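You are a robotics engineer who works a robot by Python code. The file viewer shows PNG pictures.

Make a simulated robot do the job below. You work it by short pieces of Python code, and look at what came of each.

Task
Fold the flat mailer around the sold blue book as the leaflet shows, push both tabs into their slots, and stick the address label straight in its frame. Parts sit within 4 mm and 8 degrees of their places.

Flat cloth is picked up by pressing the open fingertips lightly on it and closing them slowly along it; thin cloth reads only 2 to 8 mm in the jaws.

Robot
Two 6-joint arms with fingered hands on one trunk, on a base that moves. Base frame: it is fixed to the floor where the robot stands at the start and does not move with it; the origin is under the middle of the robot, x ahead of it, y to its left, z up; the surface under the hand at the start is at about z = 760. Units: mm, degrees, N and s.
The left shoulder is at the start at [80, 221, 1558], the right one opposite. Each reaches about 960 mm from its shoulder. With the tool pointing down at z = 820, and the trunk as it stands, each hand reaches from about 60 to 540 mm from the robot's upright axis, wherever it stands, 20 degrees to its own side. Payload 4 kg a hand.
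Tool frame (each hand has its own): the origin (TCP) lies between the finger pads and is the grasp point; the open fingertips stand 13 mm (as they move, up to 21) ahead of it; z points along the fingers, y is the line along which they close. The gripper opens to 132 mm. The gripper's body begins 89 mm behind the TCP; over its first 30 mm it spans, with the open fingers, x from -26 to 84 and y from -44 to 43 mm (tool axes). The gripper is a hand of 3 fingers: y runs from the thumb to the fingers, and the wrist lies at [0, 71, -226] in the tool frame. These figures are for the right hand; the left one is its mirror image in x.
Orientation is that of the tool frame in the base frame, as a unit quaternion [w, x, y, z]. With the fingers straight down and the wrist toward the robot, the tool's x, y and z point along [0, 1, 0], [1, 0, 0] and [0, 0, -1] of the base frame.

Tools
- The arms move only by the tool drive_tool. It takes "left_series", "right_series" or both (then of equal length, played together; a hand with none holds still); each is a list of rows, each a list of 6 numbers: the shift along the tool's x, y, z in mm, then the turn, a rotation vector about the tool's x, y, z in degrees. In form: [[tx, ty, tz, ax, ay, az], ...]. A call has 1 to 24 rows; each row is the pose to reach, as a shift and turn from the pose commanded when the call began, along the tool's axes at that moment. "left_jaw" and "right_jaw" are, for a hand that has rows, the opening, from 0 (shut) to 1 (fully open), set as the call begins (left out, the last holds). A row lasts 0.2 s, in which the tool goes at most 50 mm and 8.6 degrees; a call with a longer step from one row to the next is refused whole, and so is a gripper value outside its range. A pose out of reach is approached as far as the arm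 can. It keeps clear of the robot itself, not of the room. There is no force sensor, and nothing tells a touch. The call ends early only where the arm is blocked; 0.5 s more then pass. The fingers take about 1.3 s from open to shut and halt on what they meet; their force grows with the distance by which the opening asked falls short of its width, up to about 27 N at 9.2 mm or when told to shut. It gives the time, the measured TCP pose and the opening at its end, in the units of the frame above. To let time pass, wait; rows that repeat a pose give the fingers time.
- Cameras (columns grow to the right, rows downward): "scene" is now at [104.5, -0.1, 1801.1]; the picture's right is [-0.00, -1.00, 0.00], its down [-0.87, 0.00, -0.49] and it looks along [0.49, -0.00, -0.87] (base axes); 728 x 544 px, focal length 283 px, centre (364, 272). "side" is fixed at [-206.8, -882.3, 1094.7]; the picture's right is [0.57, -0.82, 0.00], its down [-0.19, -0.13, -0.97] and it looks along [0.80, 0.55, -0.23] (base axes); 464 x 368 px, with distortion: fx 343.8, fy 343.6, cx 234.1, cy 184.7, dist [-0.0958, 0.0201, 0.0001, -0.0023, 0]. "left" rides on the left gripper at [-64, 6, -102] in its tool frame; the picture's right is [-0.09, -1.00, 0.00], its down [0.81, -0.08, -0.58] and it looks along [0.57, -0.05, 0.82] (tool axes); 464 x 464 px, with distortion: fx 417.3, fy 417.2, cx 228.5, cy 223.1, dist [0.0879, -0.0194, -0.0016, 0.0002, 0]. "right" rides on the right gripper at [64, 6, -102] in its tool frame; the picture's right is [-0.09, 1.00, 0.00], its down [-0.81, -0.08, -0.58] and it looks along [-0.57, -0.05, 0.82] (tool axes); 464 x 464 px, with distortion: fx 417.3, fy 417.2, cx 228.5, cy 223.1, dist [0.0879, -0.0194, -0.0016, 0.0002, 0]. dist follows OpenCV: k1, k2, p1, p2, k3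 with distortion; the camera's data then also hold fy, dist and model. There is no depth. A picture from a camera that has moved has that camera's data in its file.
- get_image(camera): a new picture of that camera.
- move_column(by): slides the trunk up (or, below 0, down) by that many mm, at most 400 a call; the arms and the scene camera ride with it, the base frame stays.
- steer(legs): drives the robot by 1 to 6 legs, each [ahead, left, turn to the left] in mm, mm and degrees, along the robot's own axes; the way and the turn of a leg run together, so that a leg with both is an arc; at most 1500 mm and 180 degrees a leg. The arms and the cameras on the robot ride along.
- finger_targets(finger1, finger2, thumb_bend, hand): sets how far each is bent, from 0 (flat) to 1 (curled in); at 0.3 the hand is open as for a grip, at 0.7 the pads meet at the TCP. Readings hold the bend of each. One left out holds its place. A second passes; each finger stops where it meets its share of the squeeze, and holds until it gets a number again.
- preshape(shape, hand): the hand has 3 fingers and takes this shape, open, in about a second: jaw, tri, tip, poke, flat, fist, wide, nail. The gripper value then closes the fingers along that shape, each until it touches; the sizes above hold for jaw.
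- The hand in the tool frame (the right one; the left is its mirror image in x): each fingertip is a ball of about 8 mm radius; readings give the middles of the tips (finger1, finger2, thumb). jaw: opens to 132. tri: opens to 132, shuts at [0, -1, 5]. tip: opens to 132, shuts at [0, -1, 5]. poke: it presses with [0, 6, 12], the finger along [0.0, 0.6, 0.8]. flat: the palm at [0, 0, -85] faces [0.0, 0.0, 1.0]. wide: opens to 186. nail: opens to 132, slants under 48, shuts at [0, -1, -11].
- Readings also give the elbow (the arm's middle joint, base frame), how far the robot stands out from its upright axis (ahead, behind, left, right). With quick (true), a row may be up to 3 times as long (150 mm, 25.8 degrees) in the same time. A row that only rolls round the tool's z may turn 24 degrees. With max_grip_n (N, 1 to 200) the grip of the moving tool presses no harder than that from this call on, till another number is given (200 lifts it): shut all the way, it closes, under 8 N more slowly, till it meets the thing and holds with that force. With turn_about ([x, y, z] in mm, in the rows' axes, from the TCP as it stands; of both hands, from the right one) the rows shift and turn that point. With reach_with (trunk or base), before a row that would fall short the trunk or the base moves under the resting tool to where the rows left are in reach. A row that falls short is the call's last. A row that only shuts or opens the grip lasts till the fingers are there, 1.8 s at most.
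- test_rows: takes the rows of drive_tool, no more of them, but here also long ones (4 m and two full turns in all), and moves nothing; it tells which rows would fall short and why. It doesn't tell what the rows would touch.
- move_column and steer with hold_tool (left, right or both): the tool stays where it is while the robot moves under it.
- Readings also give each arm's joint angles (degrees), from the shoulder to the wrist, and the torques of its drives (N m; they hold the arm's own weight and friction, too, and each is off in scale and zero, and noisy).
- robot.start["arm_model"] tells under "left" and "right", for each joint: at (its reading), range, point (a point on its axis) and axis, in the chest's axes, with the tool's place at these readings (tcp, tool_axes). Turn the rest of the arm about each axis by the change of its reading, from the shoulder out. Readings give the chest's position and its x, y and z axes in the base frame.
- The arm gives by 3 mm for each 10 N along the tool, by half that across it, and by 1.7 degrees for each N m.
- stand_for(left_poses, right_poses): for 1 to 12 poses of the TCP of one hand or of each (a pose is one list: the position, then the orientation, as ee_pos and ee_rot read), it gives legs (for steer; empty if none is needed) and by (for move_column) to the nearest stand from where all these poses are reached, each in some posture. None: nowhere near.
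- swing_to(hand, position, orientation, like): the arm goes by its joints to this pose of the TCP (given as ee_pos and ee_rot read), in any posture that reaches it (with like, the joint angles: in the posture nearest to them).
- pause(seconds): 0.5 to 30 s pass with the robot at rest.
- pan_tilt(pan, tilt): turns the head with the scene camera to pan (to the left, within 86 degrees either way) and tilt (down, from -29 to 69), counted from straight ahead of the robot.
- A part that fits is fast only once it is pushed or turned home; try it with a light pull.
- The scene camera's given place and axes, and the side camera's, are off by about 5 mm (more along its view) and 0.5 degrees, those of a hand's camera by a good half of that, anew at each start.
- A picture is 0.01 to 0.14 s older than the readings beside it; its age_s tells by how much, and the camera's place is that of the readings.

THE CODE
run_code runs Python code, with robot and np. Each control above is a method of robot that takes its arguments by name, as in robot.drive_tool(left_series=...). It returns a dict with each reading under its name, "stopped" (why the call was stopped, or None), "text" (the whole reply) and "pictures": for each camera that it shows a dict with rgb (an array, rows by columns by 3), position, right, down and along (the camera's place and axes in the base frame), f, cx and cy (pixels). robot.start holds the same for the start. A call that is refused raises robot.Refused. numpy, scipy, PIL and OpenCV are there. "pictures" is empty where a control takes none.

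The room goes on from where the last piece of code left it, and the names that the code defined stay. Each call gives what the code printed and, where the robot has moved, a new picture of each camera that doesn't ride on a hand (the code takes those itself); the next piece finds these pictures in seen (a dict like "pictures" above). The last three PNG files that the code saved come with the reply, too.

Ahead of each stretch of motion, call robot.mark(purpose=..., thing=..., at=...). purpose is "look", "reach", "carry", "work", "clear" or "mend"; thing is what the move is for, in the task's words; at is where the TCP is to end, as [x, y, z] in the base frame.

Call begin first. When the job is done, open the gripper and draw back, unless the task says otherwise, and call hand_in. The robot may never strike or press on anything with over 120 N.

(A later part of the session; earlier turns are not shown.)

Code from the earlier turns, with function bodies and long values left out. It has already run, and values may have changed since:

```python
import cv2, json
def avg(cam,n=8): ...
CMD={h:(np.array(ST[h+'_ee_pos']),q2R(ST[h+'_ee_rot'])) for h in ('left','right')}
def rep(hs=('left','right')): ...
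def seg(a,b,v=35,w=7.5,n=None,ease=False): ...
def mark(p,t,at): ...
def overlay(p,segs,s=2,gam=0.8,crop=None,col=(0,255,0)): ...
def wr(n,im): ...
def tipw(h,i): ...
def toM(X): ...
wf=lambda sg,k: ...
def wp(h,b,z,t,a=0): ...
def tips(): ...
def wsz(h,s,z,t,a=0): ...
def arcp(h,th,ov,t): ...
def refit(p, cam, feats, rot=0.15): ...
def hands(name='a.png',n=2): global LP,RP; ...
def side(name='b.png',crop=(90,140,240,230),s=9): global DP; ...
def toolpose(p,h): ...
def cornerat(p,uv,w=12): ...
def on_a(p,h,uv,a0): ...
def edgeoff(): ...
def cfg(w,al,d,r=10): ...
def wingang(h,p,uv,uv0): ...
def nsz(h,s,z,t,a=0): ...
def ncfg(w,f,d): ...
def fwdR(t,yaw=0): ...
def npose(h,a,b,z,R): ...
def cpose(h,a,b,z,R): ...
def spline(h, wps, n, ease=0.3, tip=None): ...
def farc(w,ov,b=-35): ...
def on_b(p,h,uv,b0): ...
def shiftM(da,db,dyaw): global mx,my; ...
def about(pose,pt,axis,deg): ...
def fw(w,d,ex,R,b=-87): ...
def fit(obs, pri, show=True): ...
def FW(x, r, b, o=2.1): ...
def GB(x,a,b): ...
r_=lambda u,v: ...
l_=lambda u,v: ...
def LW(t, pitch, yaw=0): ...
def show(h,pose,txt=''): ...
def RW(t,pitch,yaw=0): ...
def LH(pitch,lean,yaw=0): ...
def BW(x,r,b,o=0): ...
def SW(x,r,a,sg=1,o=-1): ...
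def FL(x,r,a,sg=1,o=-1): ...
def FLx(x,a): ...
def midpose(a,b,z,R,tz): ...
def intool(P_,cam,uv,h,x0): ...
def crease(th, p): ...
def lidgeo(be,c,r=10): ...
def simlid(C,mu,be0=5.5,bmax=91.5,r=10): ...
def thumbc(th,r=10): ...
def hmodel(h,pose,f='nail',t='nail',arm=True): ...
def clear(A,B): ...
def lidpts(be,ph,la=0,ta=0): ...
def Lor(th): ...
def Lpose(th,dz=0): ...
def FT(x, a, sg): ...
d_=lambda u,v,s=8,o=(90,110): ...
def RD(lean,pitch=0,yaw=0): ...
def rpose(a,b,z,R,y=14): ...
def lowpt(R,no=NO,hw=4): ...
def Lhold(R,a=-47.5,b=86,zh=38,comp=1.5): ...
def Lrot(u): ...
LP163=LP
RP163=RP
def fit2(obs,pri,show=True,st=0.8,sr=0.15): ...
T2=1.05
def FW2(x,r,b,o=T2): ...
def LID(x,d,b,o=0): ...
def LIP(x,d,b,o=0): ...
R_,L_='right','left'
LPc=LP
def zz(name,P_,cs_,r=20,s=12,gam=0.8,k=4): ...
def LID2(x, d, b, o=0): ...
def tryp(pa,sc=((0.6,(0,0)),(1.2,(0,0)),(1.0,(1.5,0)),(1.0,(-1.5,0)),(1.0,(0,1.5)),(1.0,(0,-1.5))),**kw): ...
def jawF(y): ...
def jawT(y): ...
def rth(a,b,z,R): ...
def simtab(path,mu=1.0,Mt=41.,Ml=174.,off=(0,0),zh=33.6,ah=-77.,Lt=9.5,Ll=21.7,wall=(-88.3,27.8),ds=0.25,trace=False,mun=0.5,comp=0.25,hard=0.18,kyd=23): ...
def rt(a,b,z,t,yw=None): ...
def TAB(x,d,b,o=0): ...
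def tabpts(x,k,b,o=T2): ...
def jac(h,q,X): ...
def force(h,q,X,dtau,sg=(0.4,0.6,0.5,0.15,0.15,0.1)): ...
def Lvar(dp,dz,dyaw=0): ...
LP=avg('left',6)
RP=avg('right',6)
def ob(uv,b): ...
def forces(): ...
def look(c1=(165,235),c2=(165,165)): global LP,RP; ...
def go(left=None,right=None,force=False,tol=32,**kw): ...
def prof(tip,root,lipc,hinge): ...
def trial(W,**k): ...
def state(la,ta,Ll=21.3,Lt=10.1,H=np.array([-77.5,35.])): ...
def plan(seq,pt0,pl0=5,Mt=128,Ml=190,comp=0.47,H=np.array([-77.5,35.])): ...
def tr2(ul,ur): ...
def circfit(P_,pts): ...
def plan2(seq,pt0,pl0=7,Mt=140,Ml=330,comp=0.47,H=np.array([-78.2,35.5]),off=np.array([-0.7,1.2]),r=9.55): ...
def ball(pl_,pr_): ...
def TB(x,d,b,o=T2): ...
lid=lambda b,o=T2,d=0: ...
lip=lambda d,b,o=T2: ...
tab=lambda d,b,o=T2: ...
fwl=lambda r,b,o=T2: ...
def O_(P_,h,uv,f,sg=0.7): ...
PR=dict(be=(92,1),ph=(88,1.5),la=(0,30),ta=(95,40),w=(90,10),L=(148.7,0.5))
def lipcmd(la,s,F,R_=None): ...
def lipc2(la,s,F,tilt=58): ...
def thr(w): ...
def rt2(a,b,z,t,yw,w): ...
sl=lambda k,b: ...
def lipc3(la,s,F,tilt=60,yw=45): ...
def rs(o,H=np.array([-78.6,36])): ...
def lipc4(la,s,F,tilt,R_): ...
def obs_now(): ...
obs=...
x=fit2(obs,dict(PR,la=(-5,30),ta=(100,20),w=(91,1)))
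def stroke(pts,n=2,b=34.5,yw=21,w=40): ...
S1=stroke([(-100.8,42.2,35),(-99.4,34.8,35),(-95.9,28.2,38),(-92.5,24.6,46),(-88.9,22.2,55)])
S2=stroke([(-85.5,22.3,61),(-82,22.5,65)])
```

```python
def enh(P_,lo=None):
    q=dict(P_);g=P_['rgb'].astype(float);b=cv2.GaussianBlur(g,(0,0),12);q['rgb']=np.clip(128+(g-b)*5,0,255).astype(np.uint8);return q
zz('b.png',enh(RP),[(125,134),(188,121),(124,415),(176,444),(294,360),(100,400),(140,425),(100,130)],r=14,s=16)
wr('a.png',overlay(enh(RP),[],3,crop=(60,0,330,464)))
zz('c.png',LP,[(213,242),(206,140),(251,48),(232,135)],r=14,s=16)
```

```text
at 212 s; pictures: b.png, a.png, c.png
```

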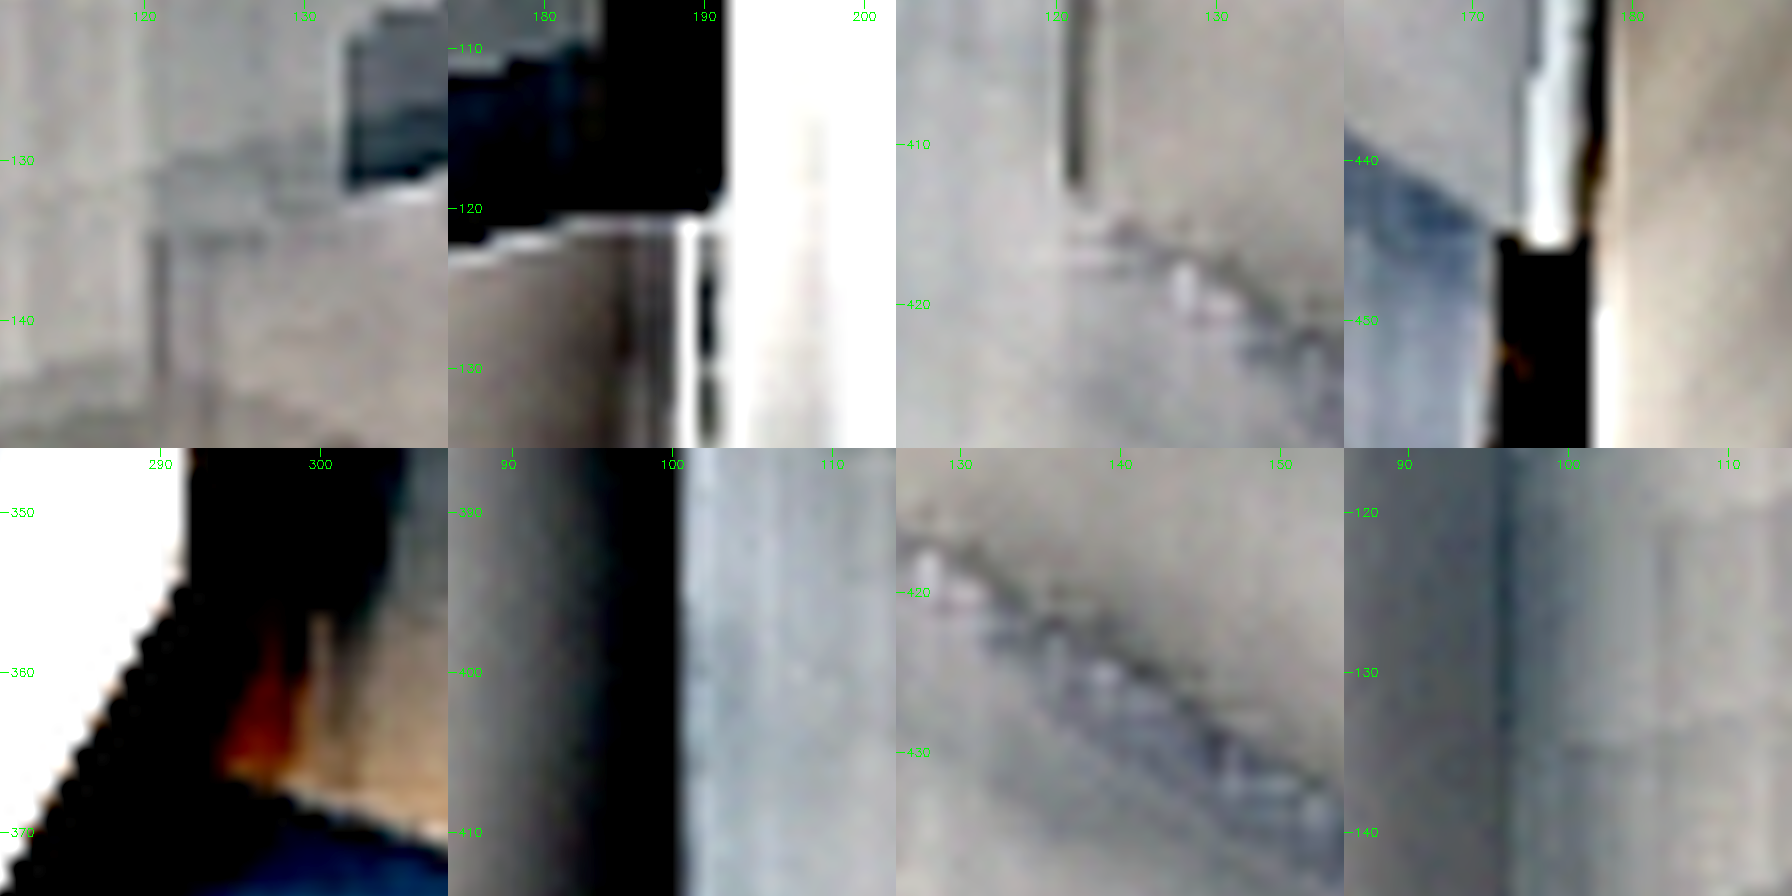

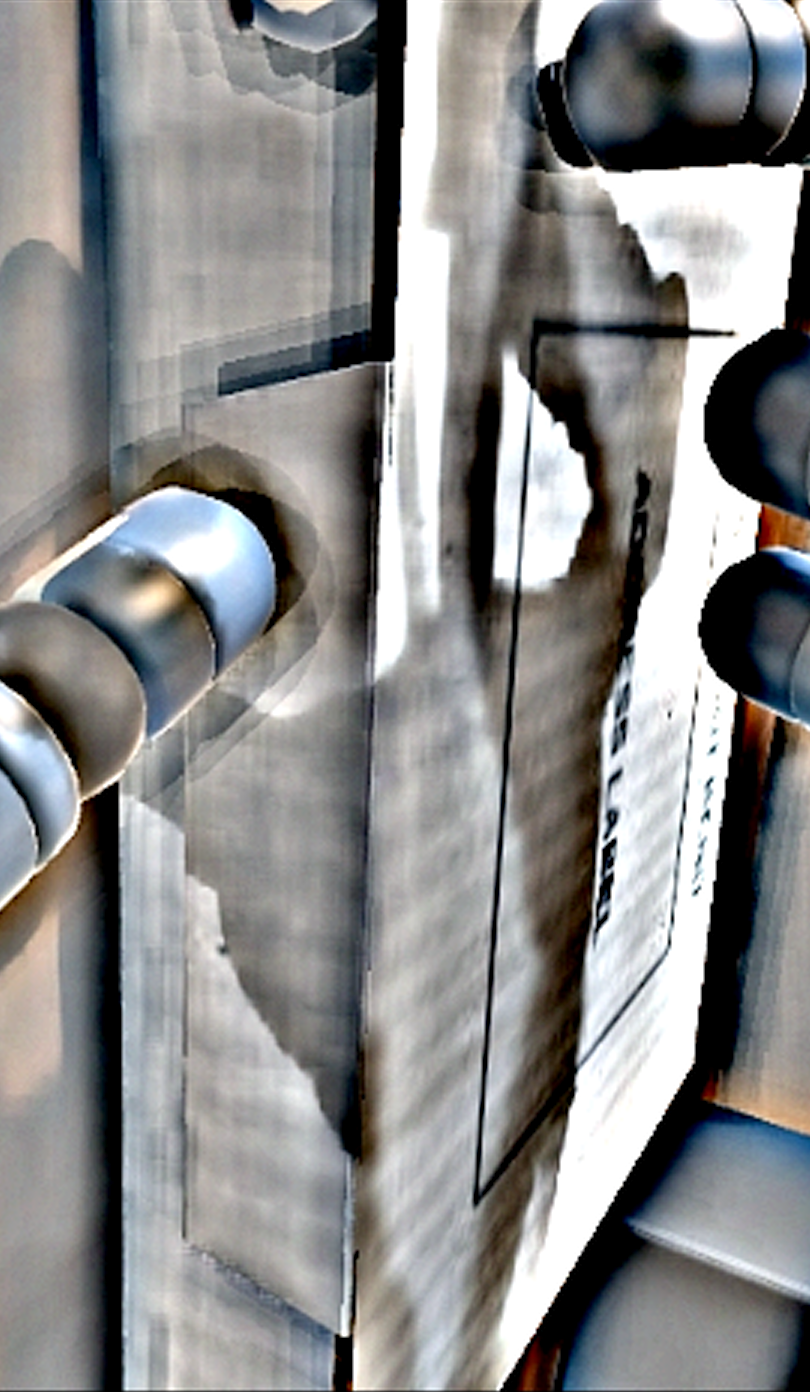

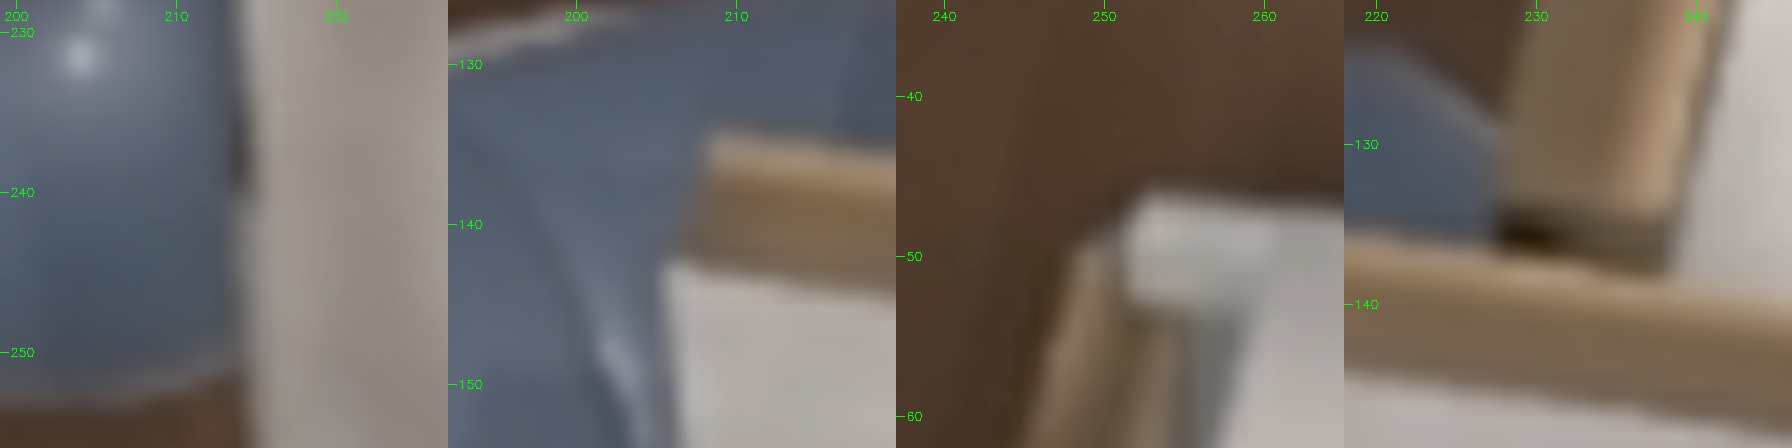

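```python
obs=[O_(LP,L_,(205.6,142.4),lid(105.5)),O_(LP,L_,[(210.5,190),(215,255)],lambda x:(LID(x,x['L'],100,T2),LID(x,x['L'],-100,T2))),
 O_(RP,R_,(191.3,120.3),lid(56.2)),O_(RP,R_,(177.3,445.3),lid(-56.2)),O_(RP,R_,(291.8,354.5),lambda x:LID(x,0,-105.5,T2),1.5),
 O_(RP,R_,(185.3,120.5),lip(0,56.2),1),O_(RP,R_,(172.5,444.5),lip(0,-56.2),1),
 O_(RP,R_,(124.3,135),lip(20.8,50.5),1),O_(RP,R_,(123.5,415),lip(20.8,-50.5),1),
 O_(RP,R_,[(96,130),(100.5,400)],lambda x:(FW2(x,0,100),FW2(x,0,-100)),2.5)]
x=fit2(obs,dict(PR,la=(88,30),ta=(100,1),w=(91,1)))
print(LID(x,x['L'],0),LIP(x,20.8,0,0))
```

```text
da=-0.3(0.9) db=1.1(0.8) dy=0.1(0.2) dz=-0.0(0.3) be=91.7(0.8) ph=88.5(0.8) la=85.3(1.2) ta=100.0(1.0) w=91.0(1.0) L=148.7(0.5) 
 res [0.2, 1.5, 0.5, 0.2, 0.9, 0.9, 1.5, 1.0, 0.9, 0.6] 
 cam [0.2, 0.0, -0.1, -0.0, -0.1, 0.0, -0.2, -0.1, 0.4, 0.1, 0.0, -0.0]
(np.float64(-77.2496857267826), 0, np.float64(35.54491953427427)) (np.float64(-78.88102932342244), 0, np.float64(14.80899134020246))
at 212 s; pictures: none, as the robot has not moved
```

```python
S3=stroke([(-77,22.5,67)],n=3)
mark('work','tabs into their slots',S3[-1][0])
go(right=S3)
look((195,205),(165,165));rep(('right',));forces();print(toM(tipw('right',2)))
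```

```text
right t 212.7 p [503.9  10.4 810.6] err [-8.  -2.5 -2.6] ang 1.4 w 39.8 q [-34.5 -22.3 111.9   0.1 -64.1   1. ] 
   tau [ 3.6 10.4 11.1 -1.4  3.3  0.7] bend [0.58, 0.58, 0.58] tips [[12.2, 27.9, 5.4], [-11.4, 28.1, 5.5], [0.3, -28.5, 4.4]]
force on the hand (a,b,z) [-12.1   3.2  -4.6] resid [ 0.2 -3.  -0.9  0.1  0.7 -0. ]
force on the hand (a,b,z) [ 7.2 -1.3 32.9] resid [-0.5  1.2 -0.2 -0.1 -0.2  0. ]
[-85.9  34.   19.8]
at 213 s; pictures: scene, side, a.png, b.png
```

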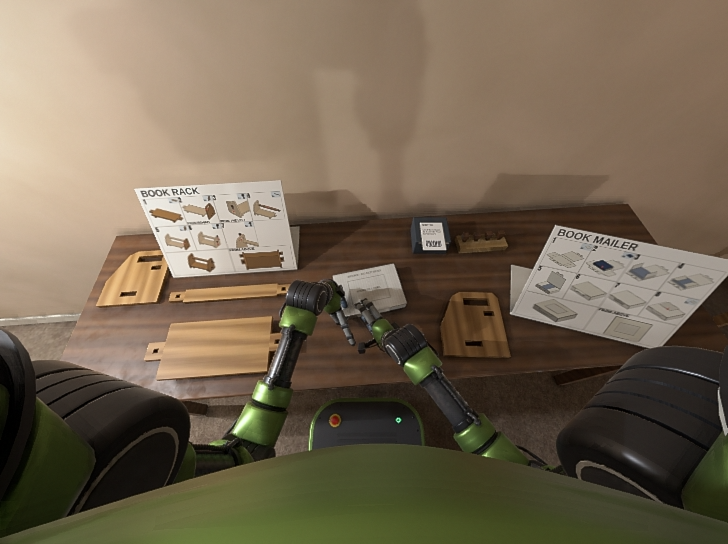

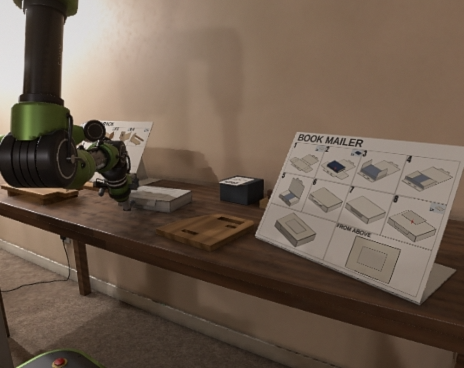

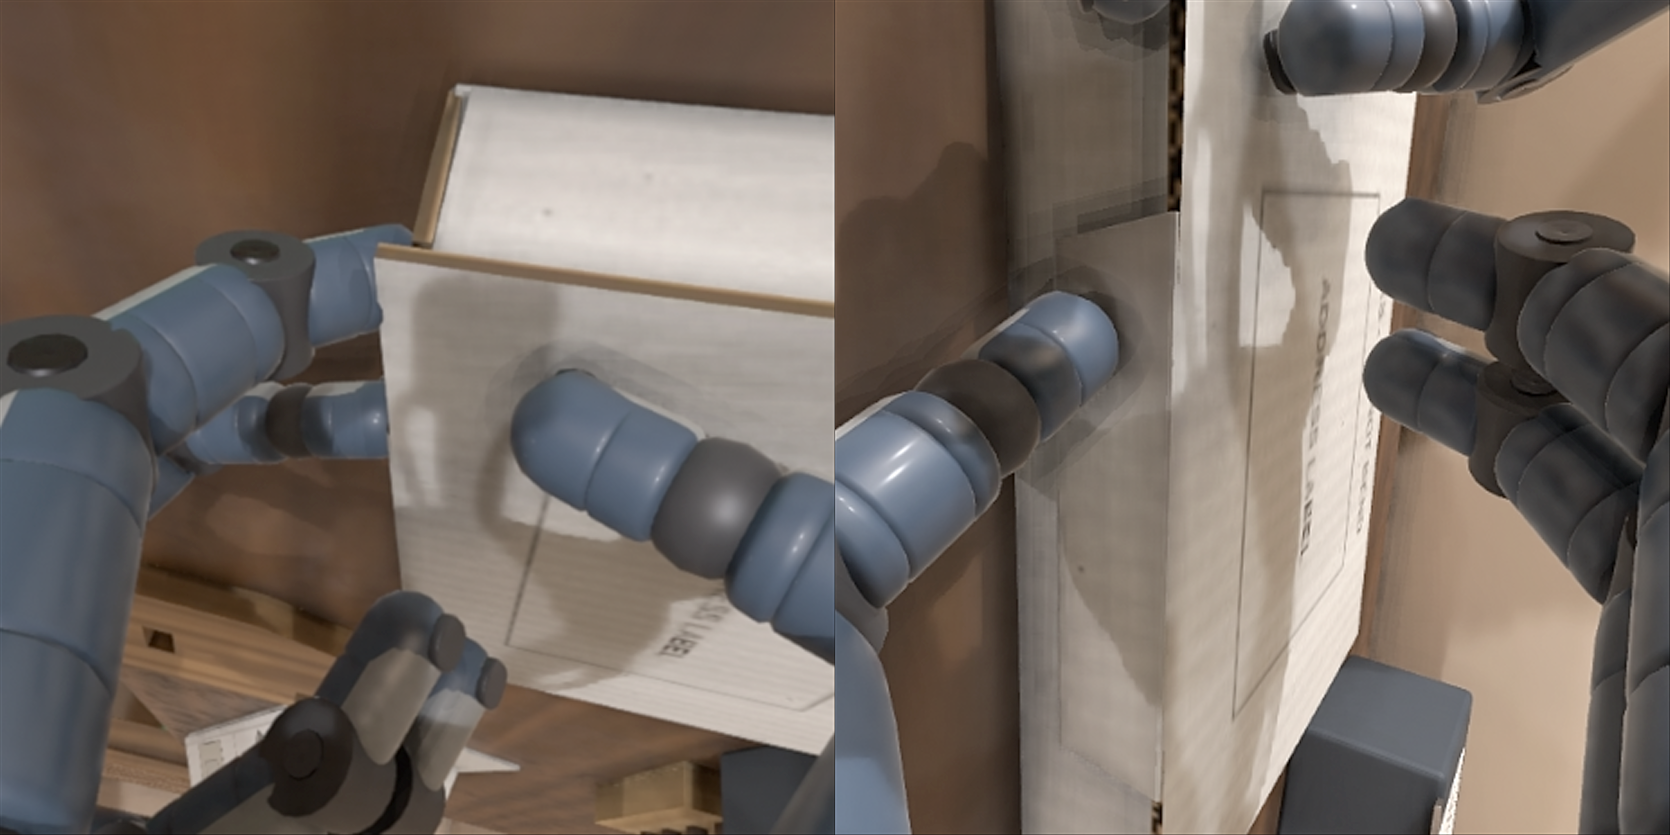

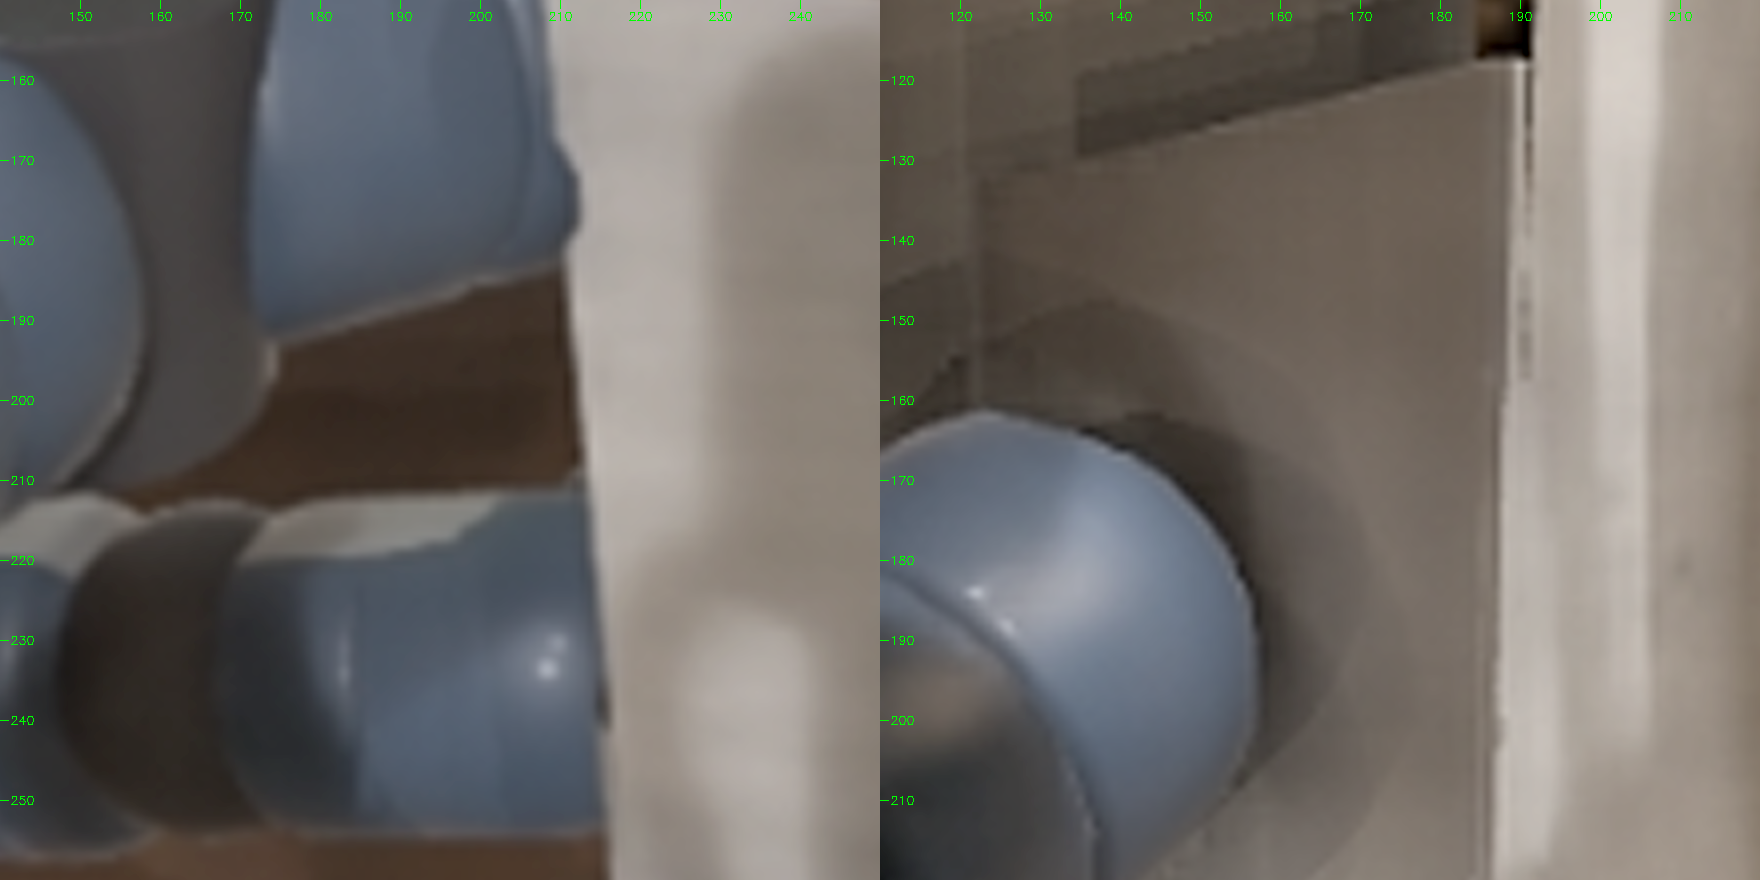

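```python
RPa=avg('right',16);RP=RPa
zz('b.png',enh(RP),[(125,132),(188,118),(126,415),(178,444),(290,355),(102,400),(140,425),(100,130)],r=14,s=16)
zz('c.png',RP,[(125,132),(188,118),(126,415),(178,444),(290,355),(102,400),(140,425),(100,130)],r=14,s=16)
zz('a.png',LP,[(213,242),(206,140),(251,48),(232,135)],r=14,s=16)
```

```text
at 213 s; pictures: b.png, c.png, a.png
```

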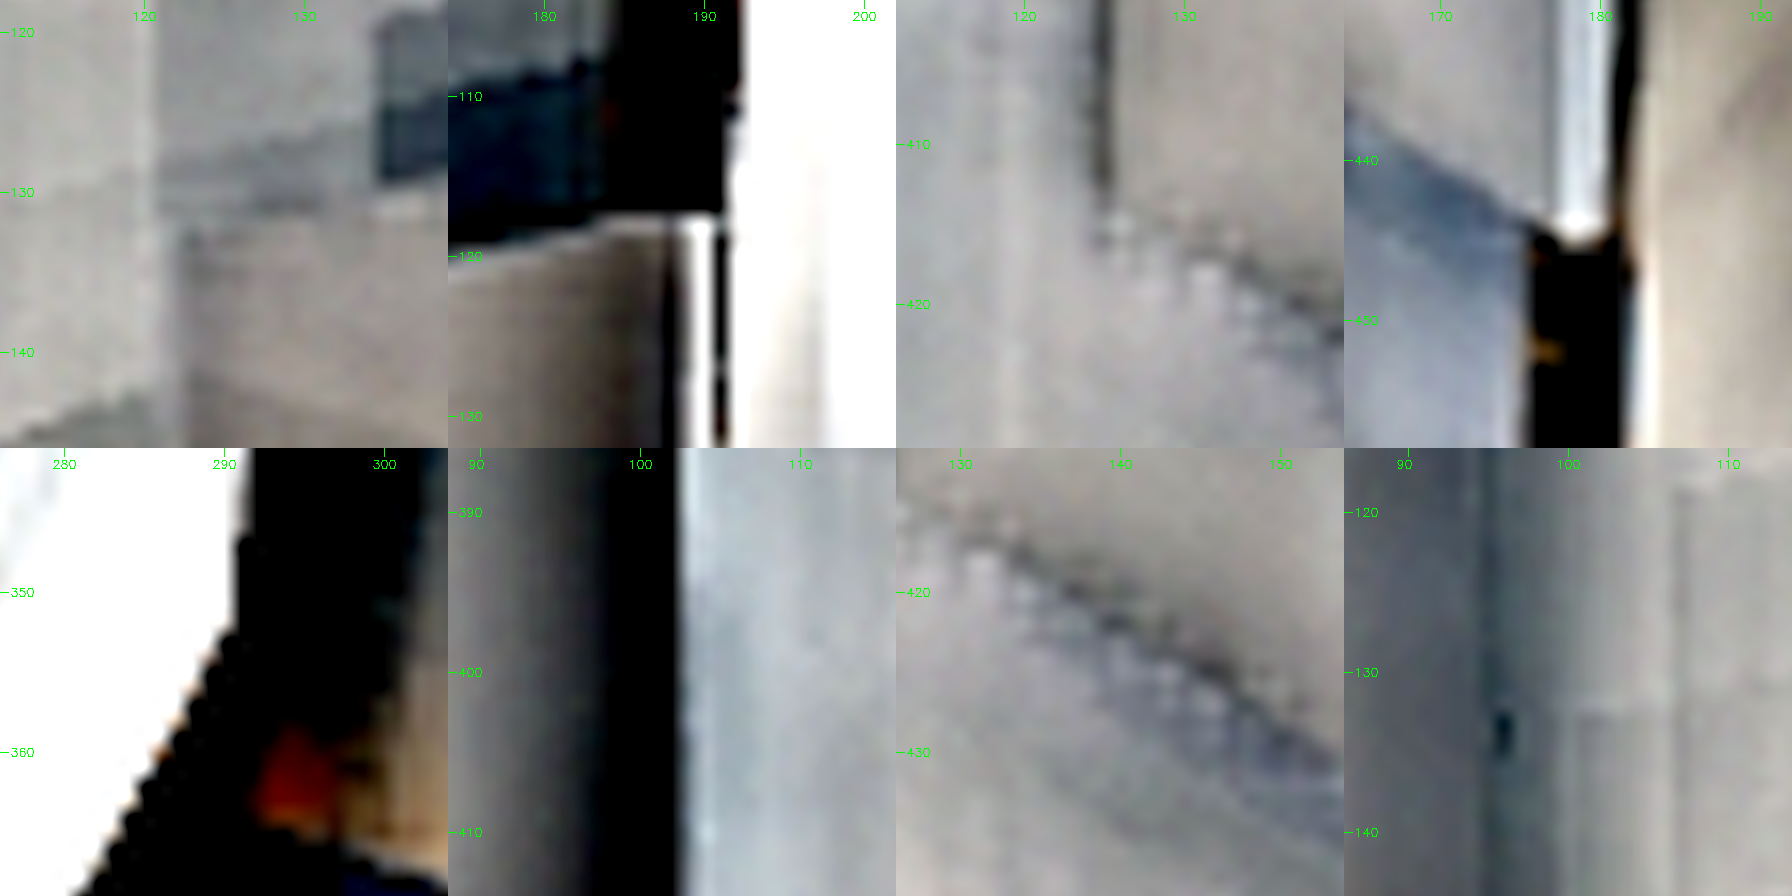

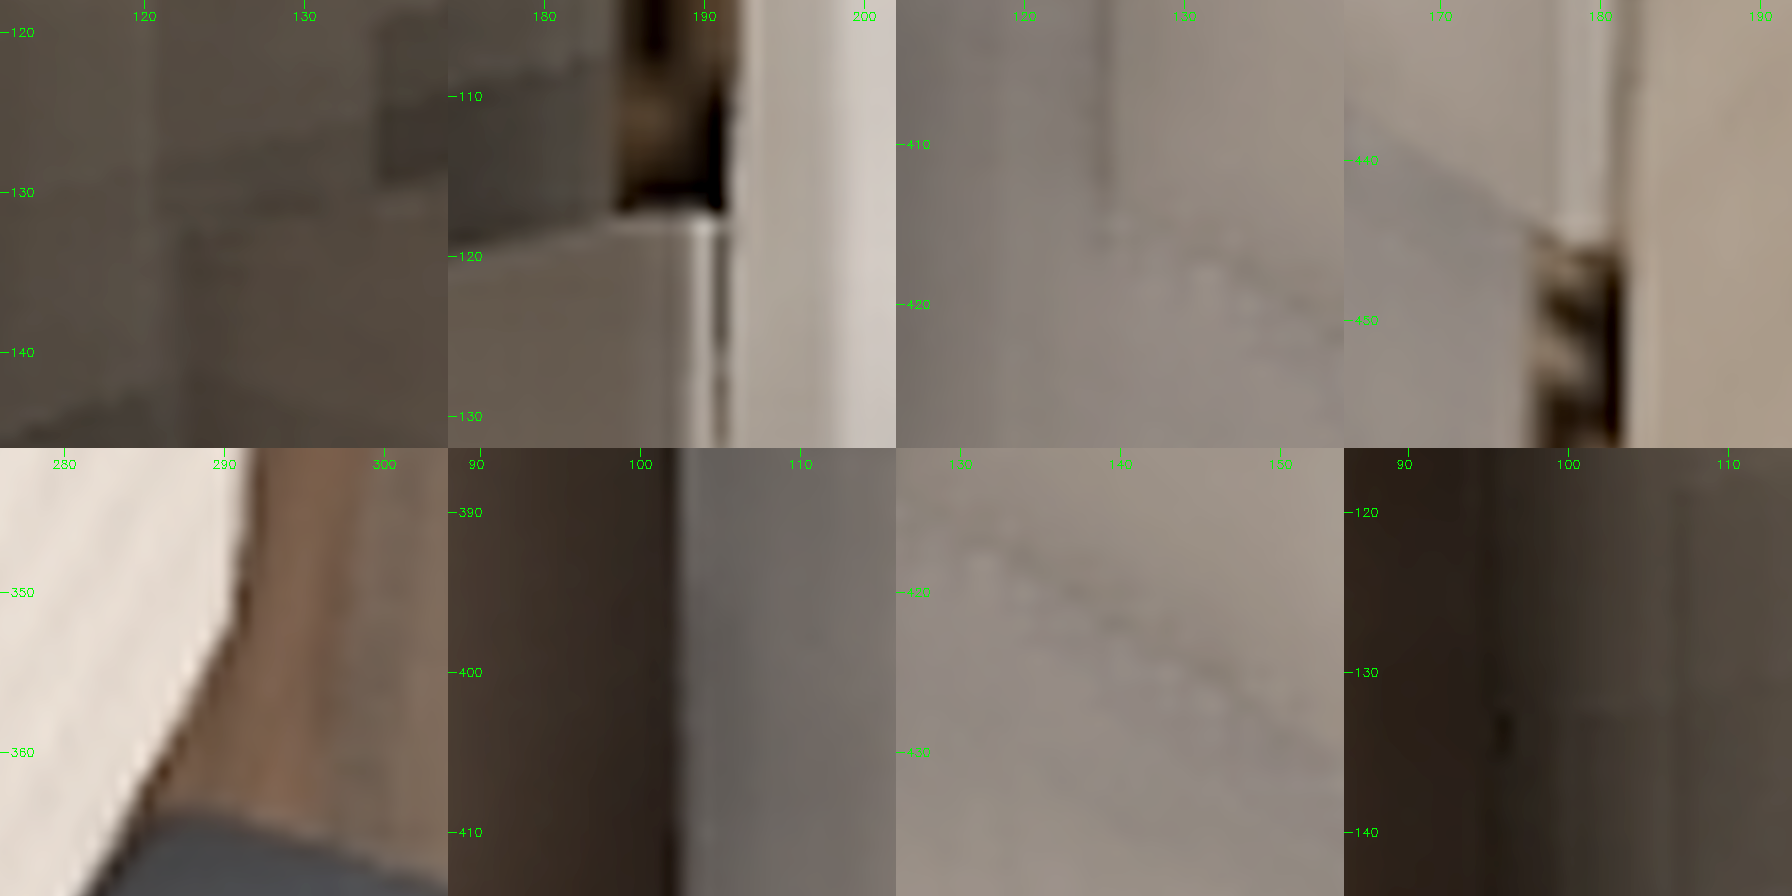

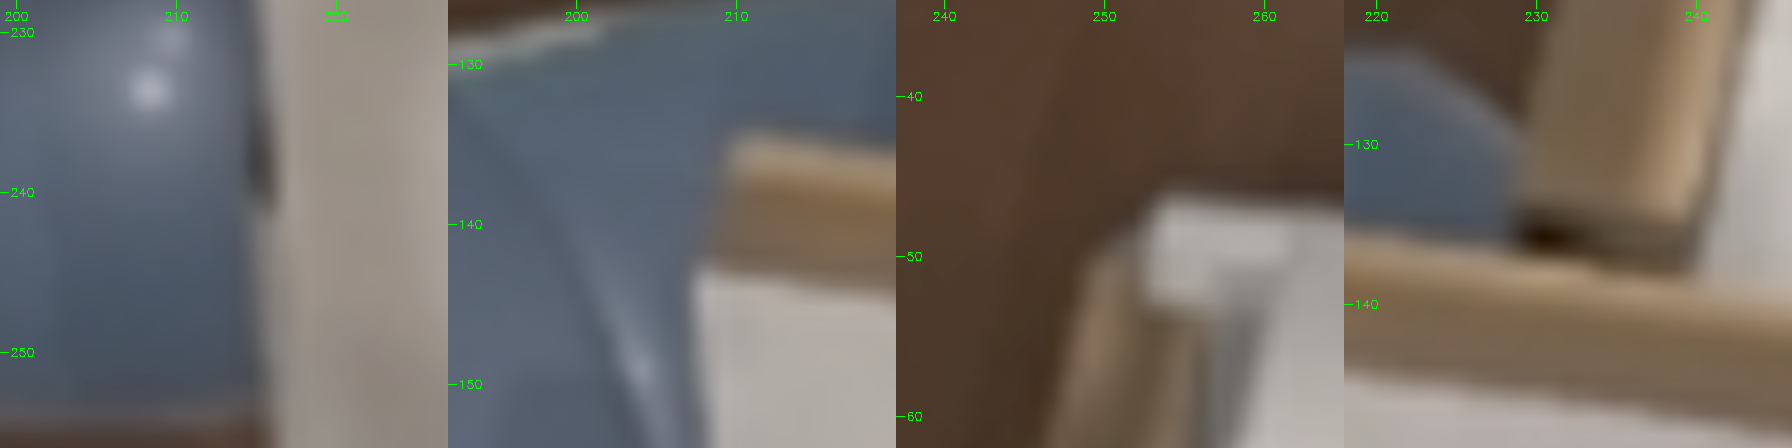

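```python
RPpush,LPpush=RP,LP
S4=stroke([(-92,22.3,63)],n=4)
mark('clear','tabs in their slots',S4[-1][0])
go(right=S4)
look((195,205),(165,165));rep(('right',));forces();print(toM(tipw('right',2)))
```

```text
right t 214.0 p [498.6  10.6 810.9] err [-0.3 -0.1 -1.5] ang 0.2 w 40.0 q [-35.7 -22.2 113.4  -0.7 -68.4   2.3] 
   tau [ 0.1  5.  10.3  0.1  1.4  0.1] bend [0.58, 0.58, 0.58] tips [[12.2, 27.9, 5.4], [-11.4, 28.1, 5.5], [-0.2, -29.0, 3.8]]
force on the hand (a,b,z) [ 2.1  0.1 -7.5] resid [ 0.1 -2.5 -0.5  0.1  0.5  0.1]
force on the hand (a,b,z) [ 5.4 -0.3 34.4] resid [-0.2  1.3 -0.3 -0.  -0.2 -0.1]
[-92.7  34.   20.3]
at 214 s; pictures: scene, side, a.png, b.png
```

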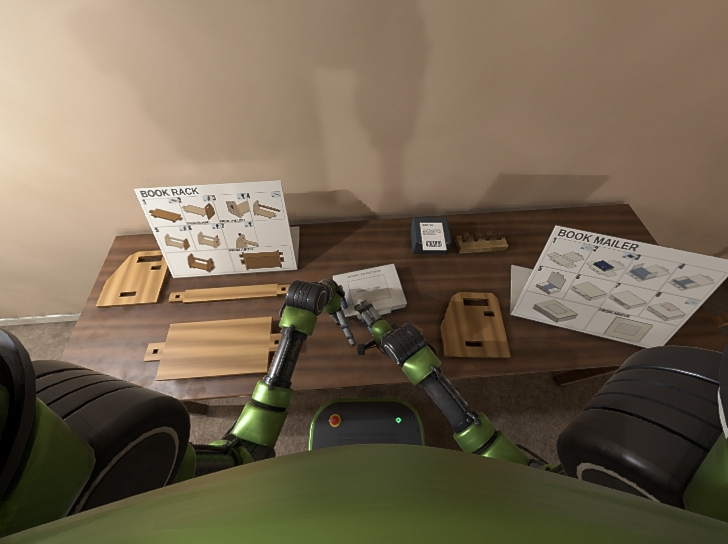

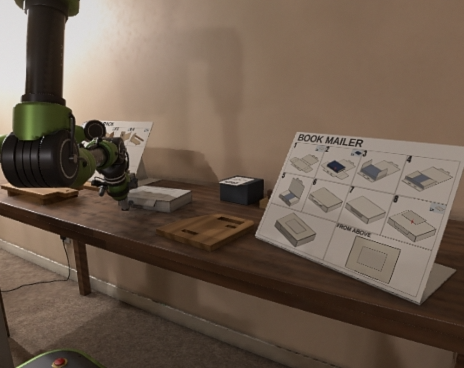

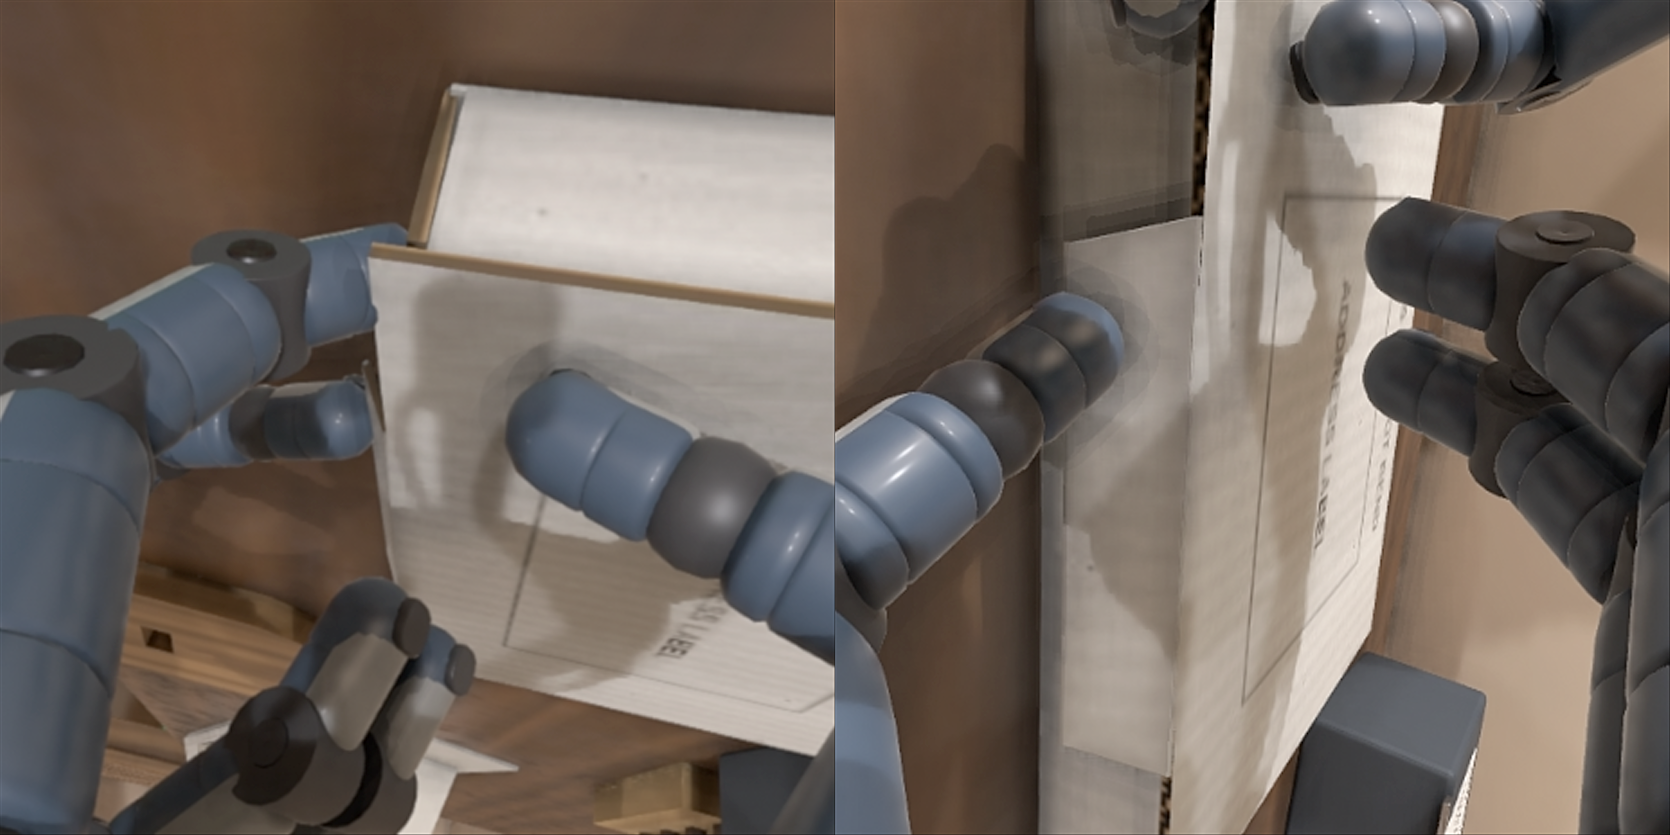

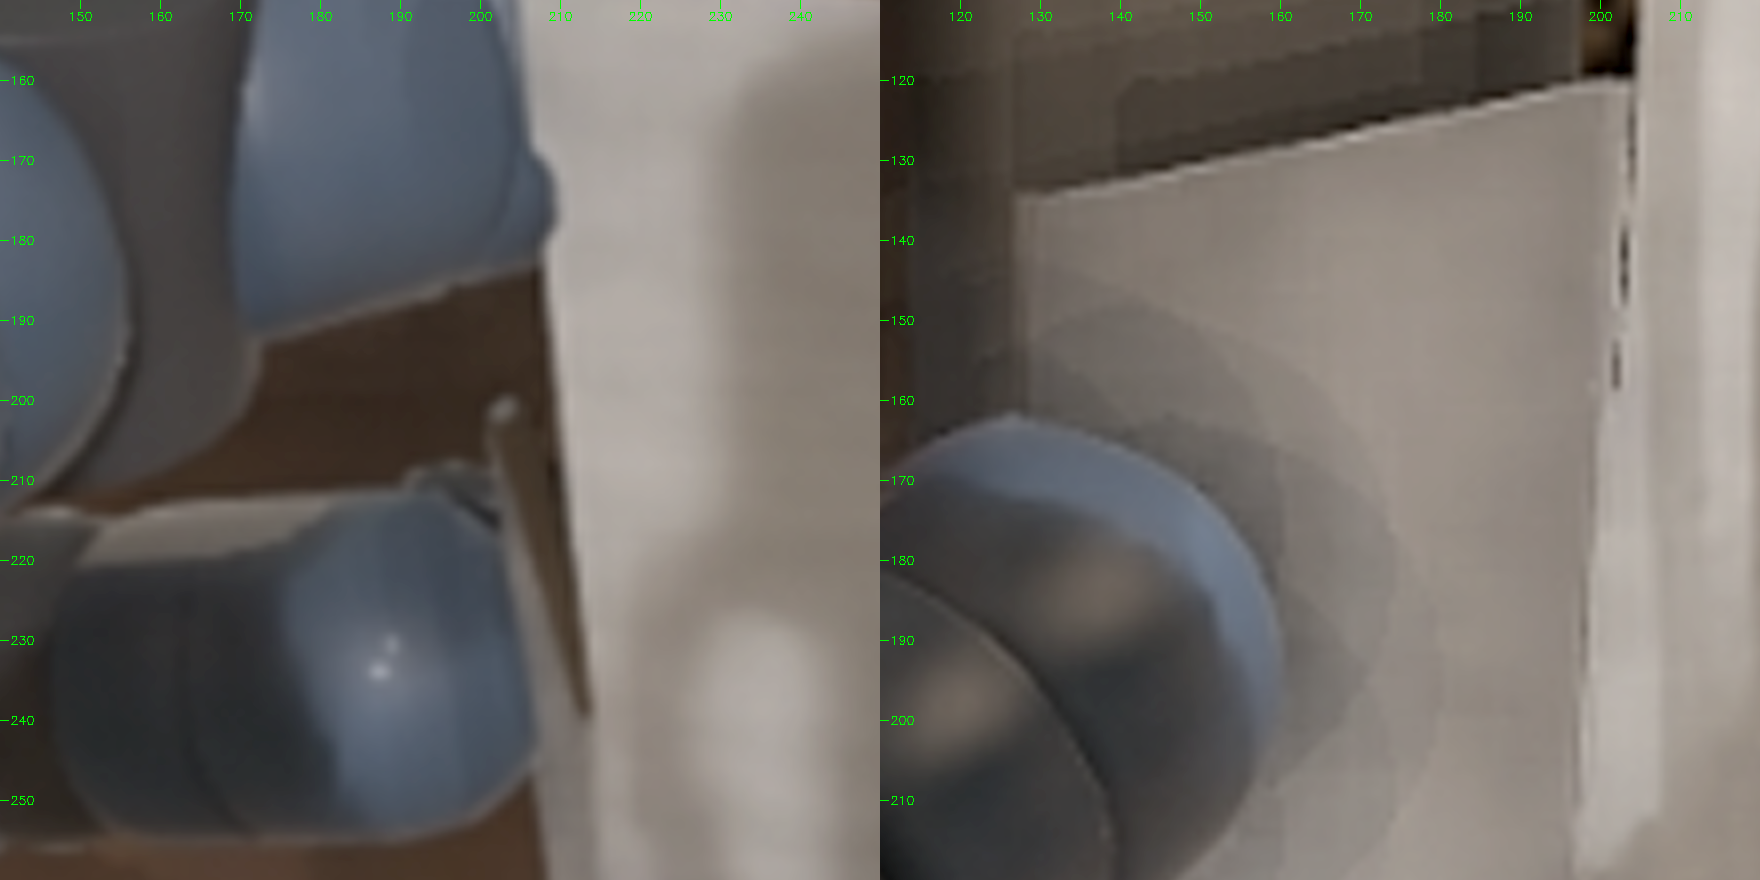

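```python
RPout,LPout=RP,LP
pics=[k for k,v in globals().items() if isinstance(v,dict) and 'rgb' in v]
print(pics)
ims=[]
for k in pics:
    v=globals()[k]
    if v['rgb'].shape[0]==464:
        im=cv2.resize(v['rgb'],(232,232),interpolation=cv2.INTER_AREA).copy();cv2.putText(im,k,(4,16),0,0.55,(0,255,0),1);ims.append(im)
while len(ims)%8: ims.append(ims[0]*0)
wr('a.png',np.vstack([np.hstack(ims[i:i+8]) for i in range(0,len(ims),8)]))
```

```text
['S0', 'D0', 'q', 'L1', 'R1', 'L2', 'R2', 'L3', 'R3', 'L4', 'R4', 'L5', 'L6', 'R6', 'D6', 'L7', 'R7', 'L8', 'R8', 'L9', 'R9', 'D9', 'cl', 'cr', 'LP', 'RP', 'DP', 'SP', 'LPflap', 'RP0', 'LP0', 'P_', 'RPflat', 'LP163', 'RP163', 'LPc', 'RPc', 'RPa', 'RPpush', 'LPpush', 'RPout', 'LPout']
at 214 s; pictures: a.png
```

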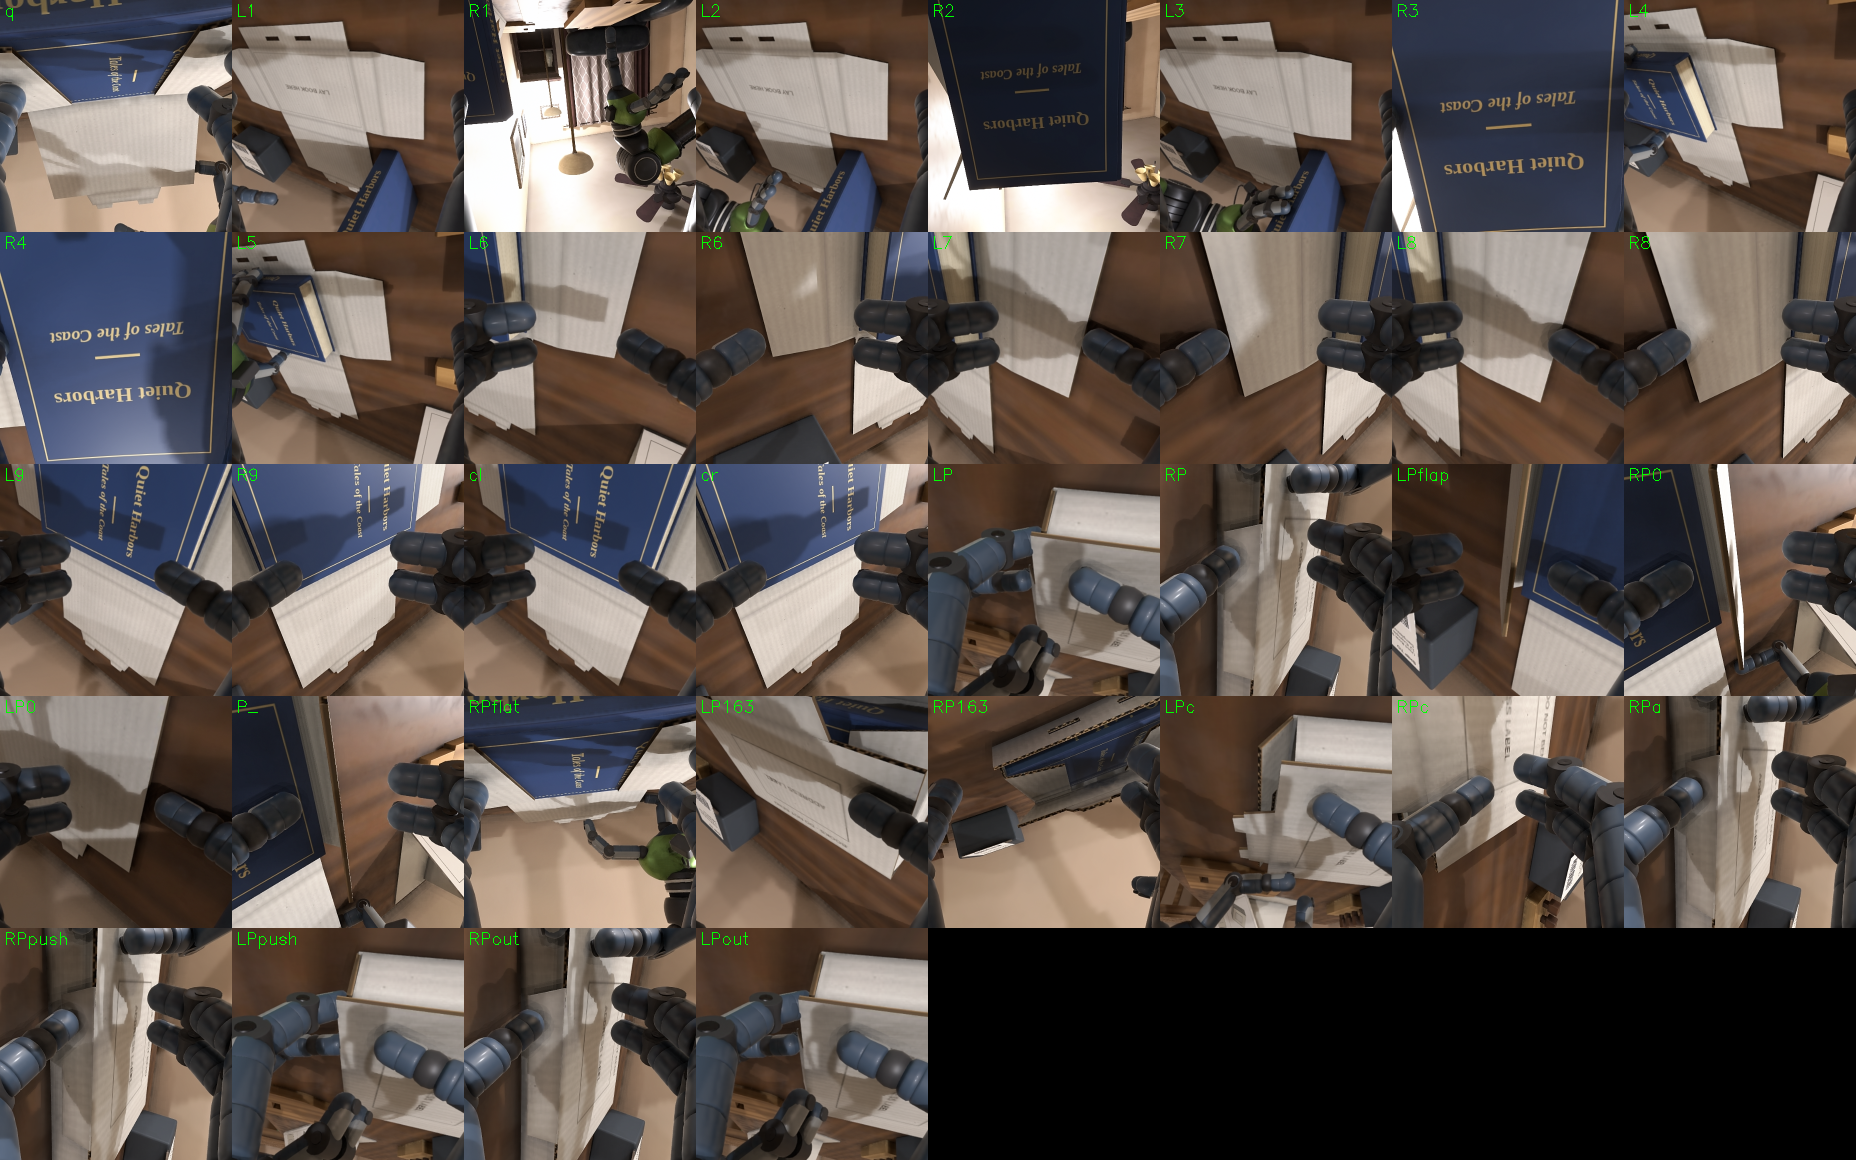

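```python
wr('a.png',overlay(RP163,[],4,gam=0.6,crop=(100,0,464,240)))
wr('b.png',overlay(LP163,[],4,gam=0.6,crop=(150,0,464,220)))
wr('c.png',overlay(LPc,[],4,gam=0.7,crop=(100,40,400,300)))
```

```text
at 214 s; pictures: a.png, b.png, c.png
```

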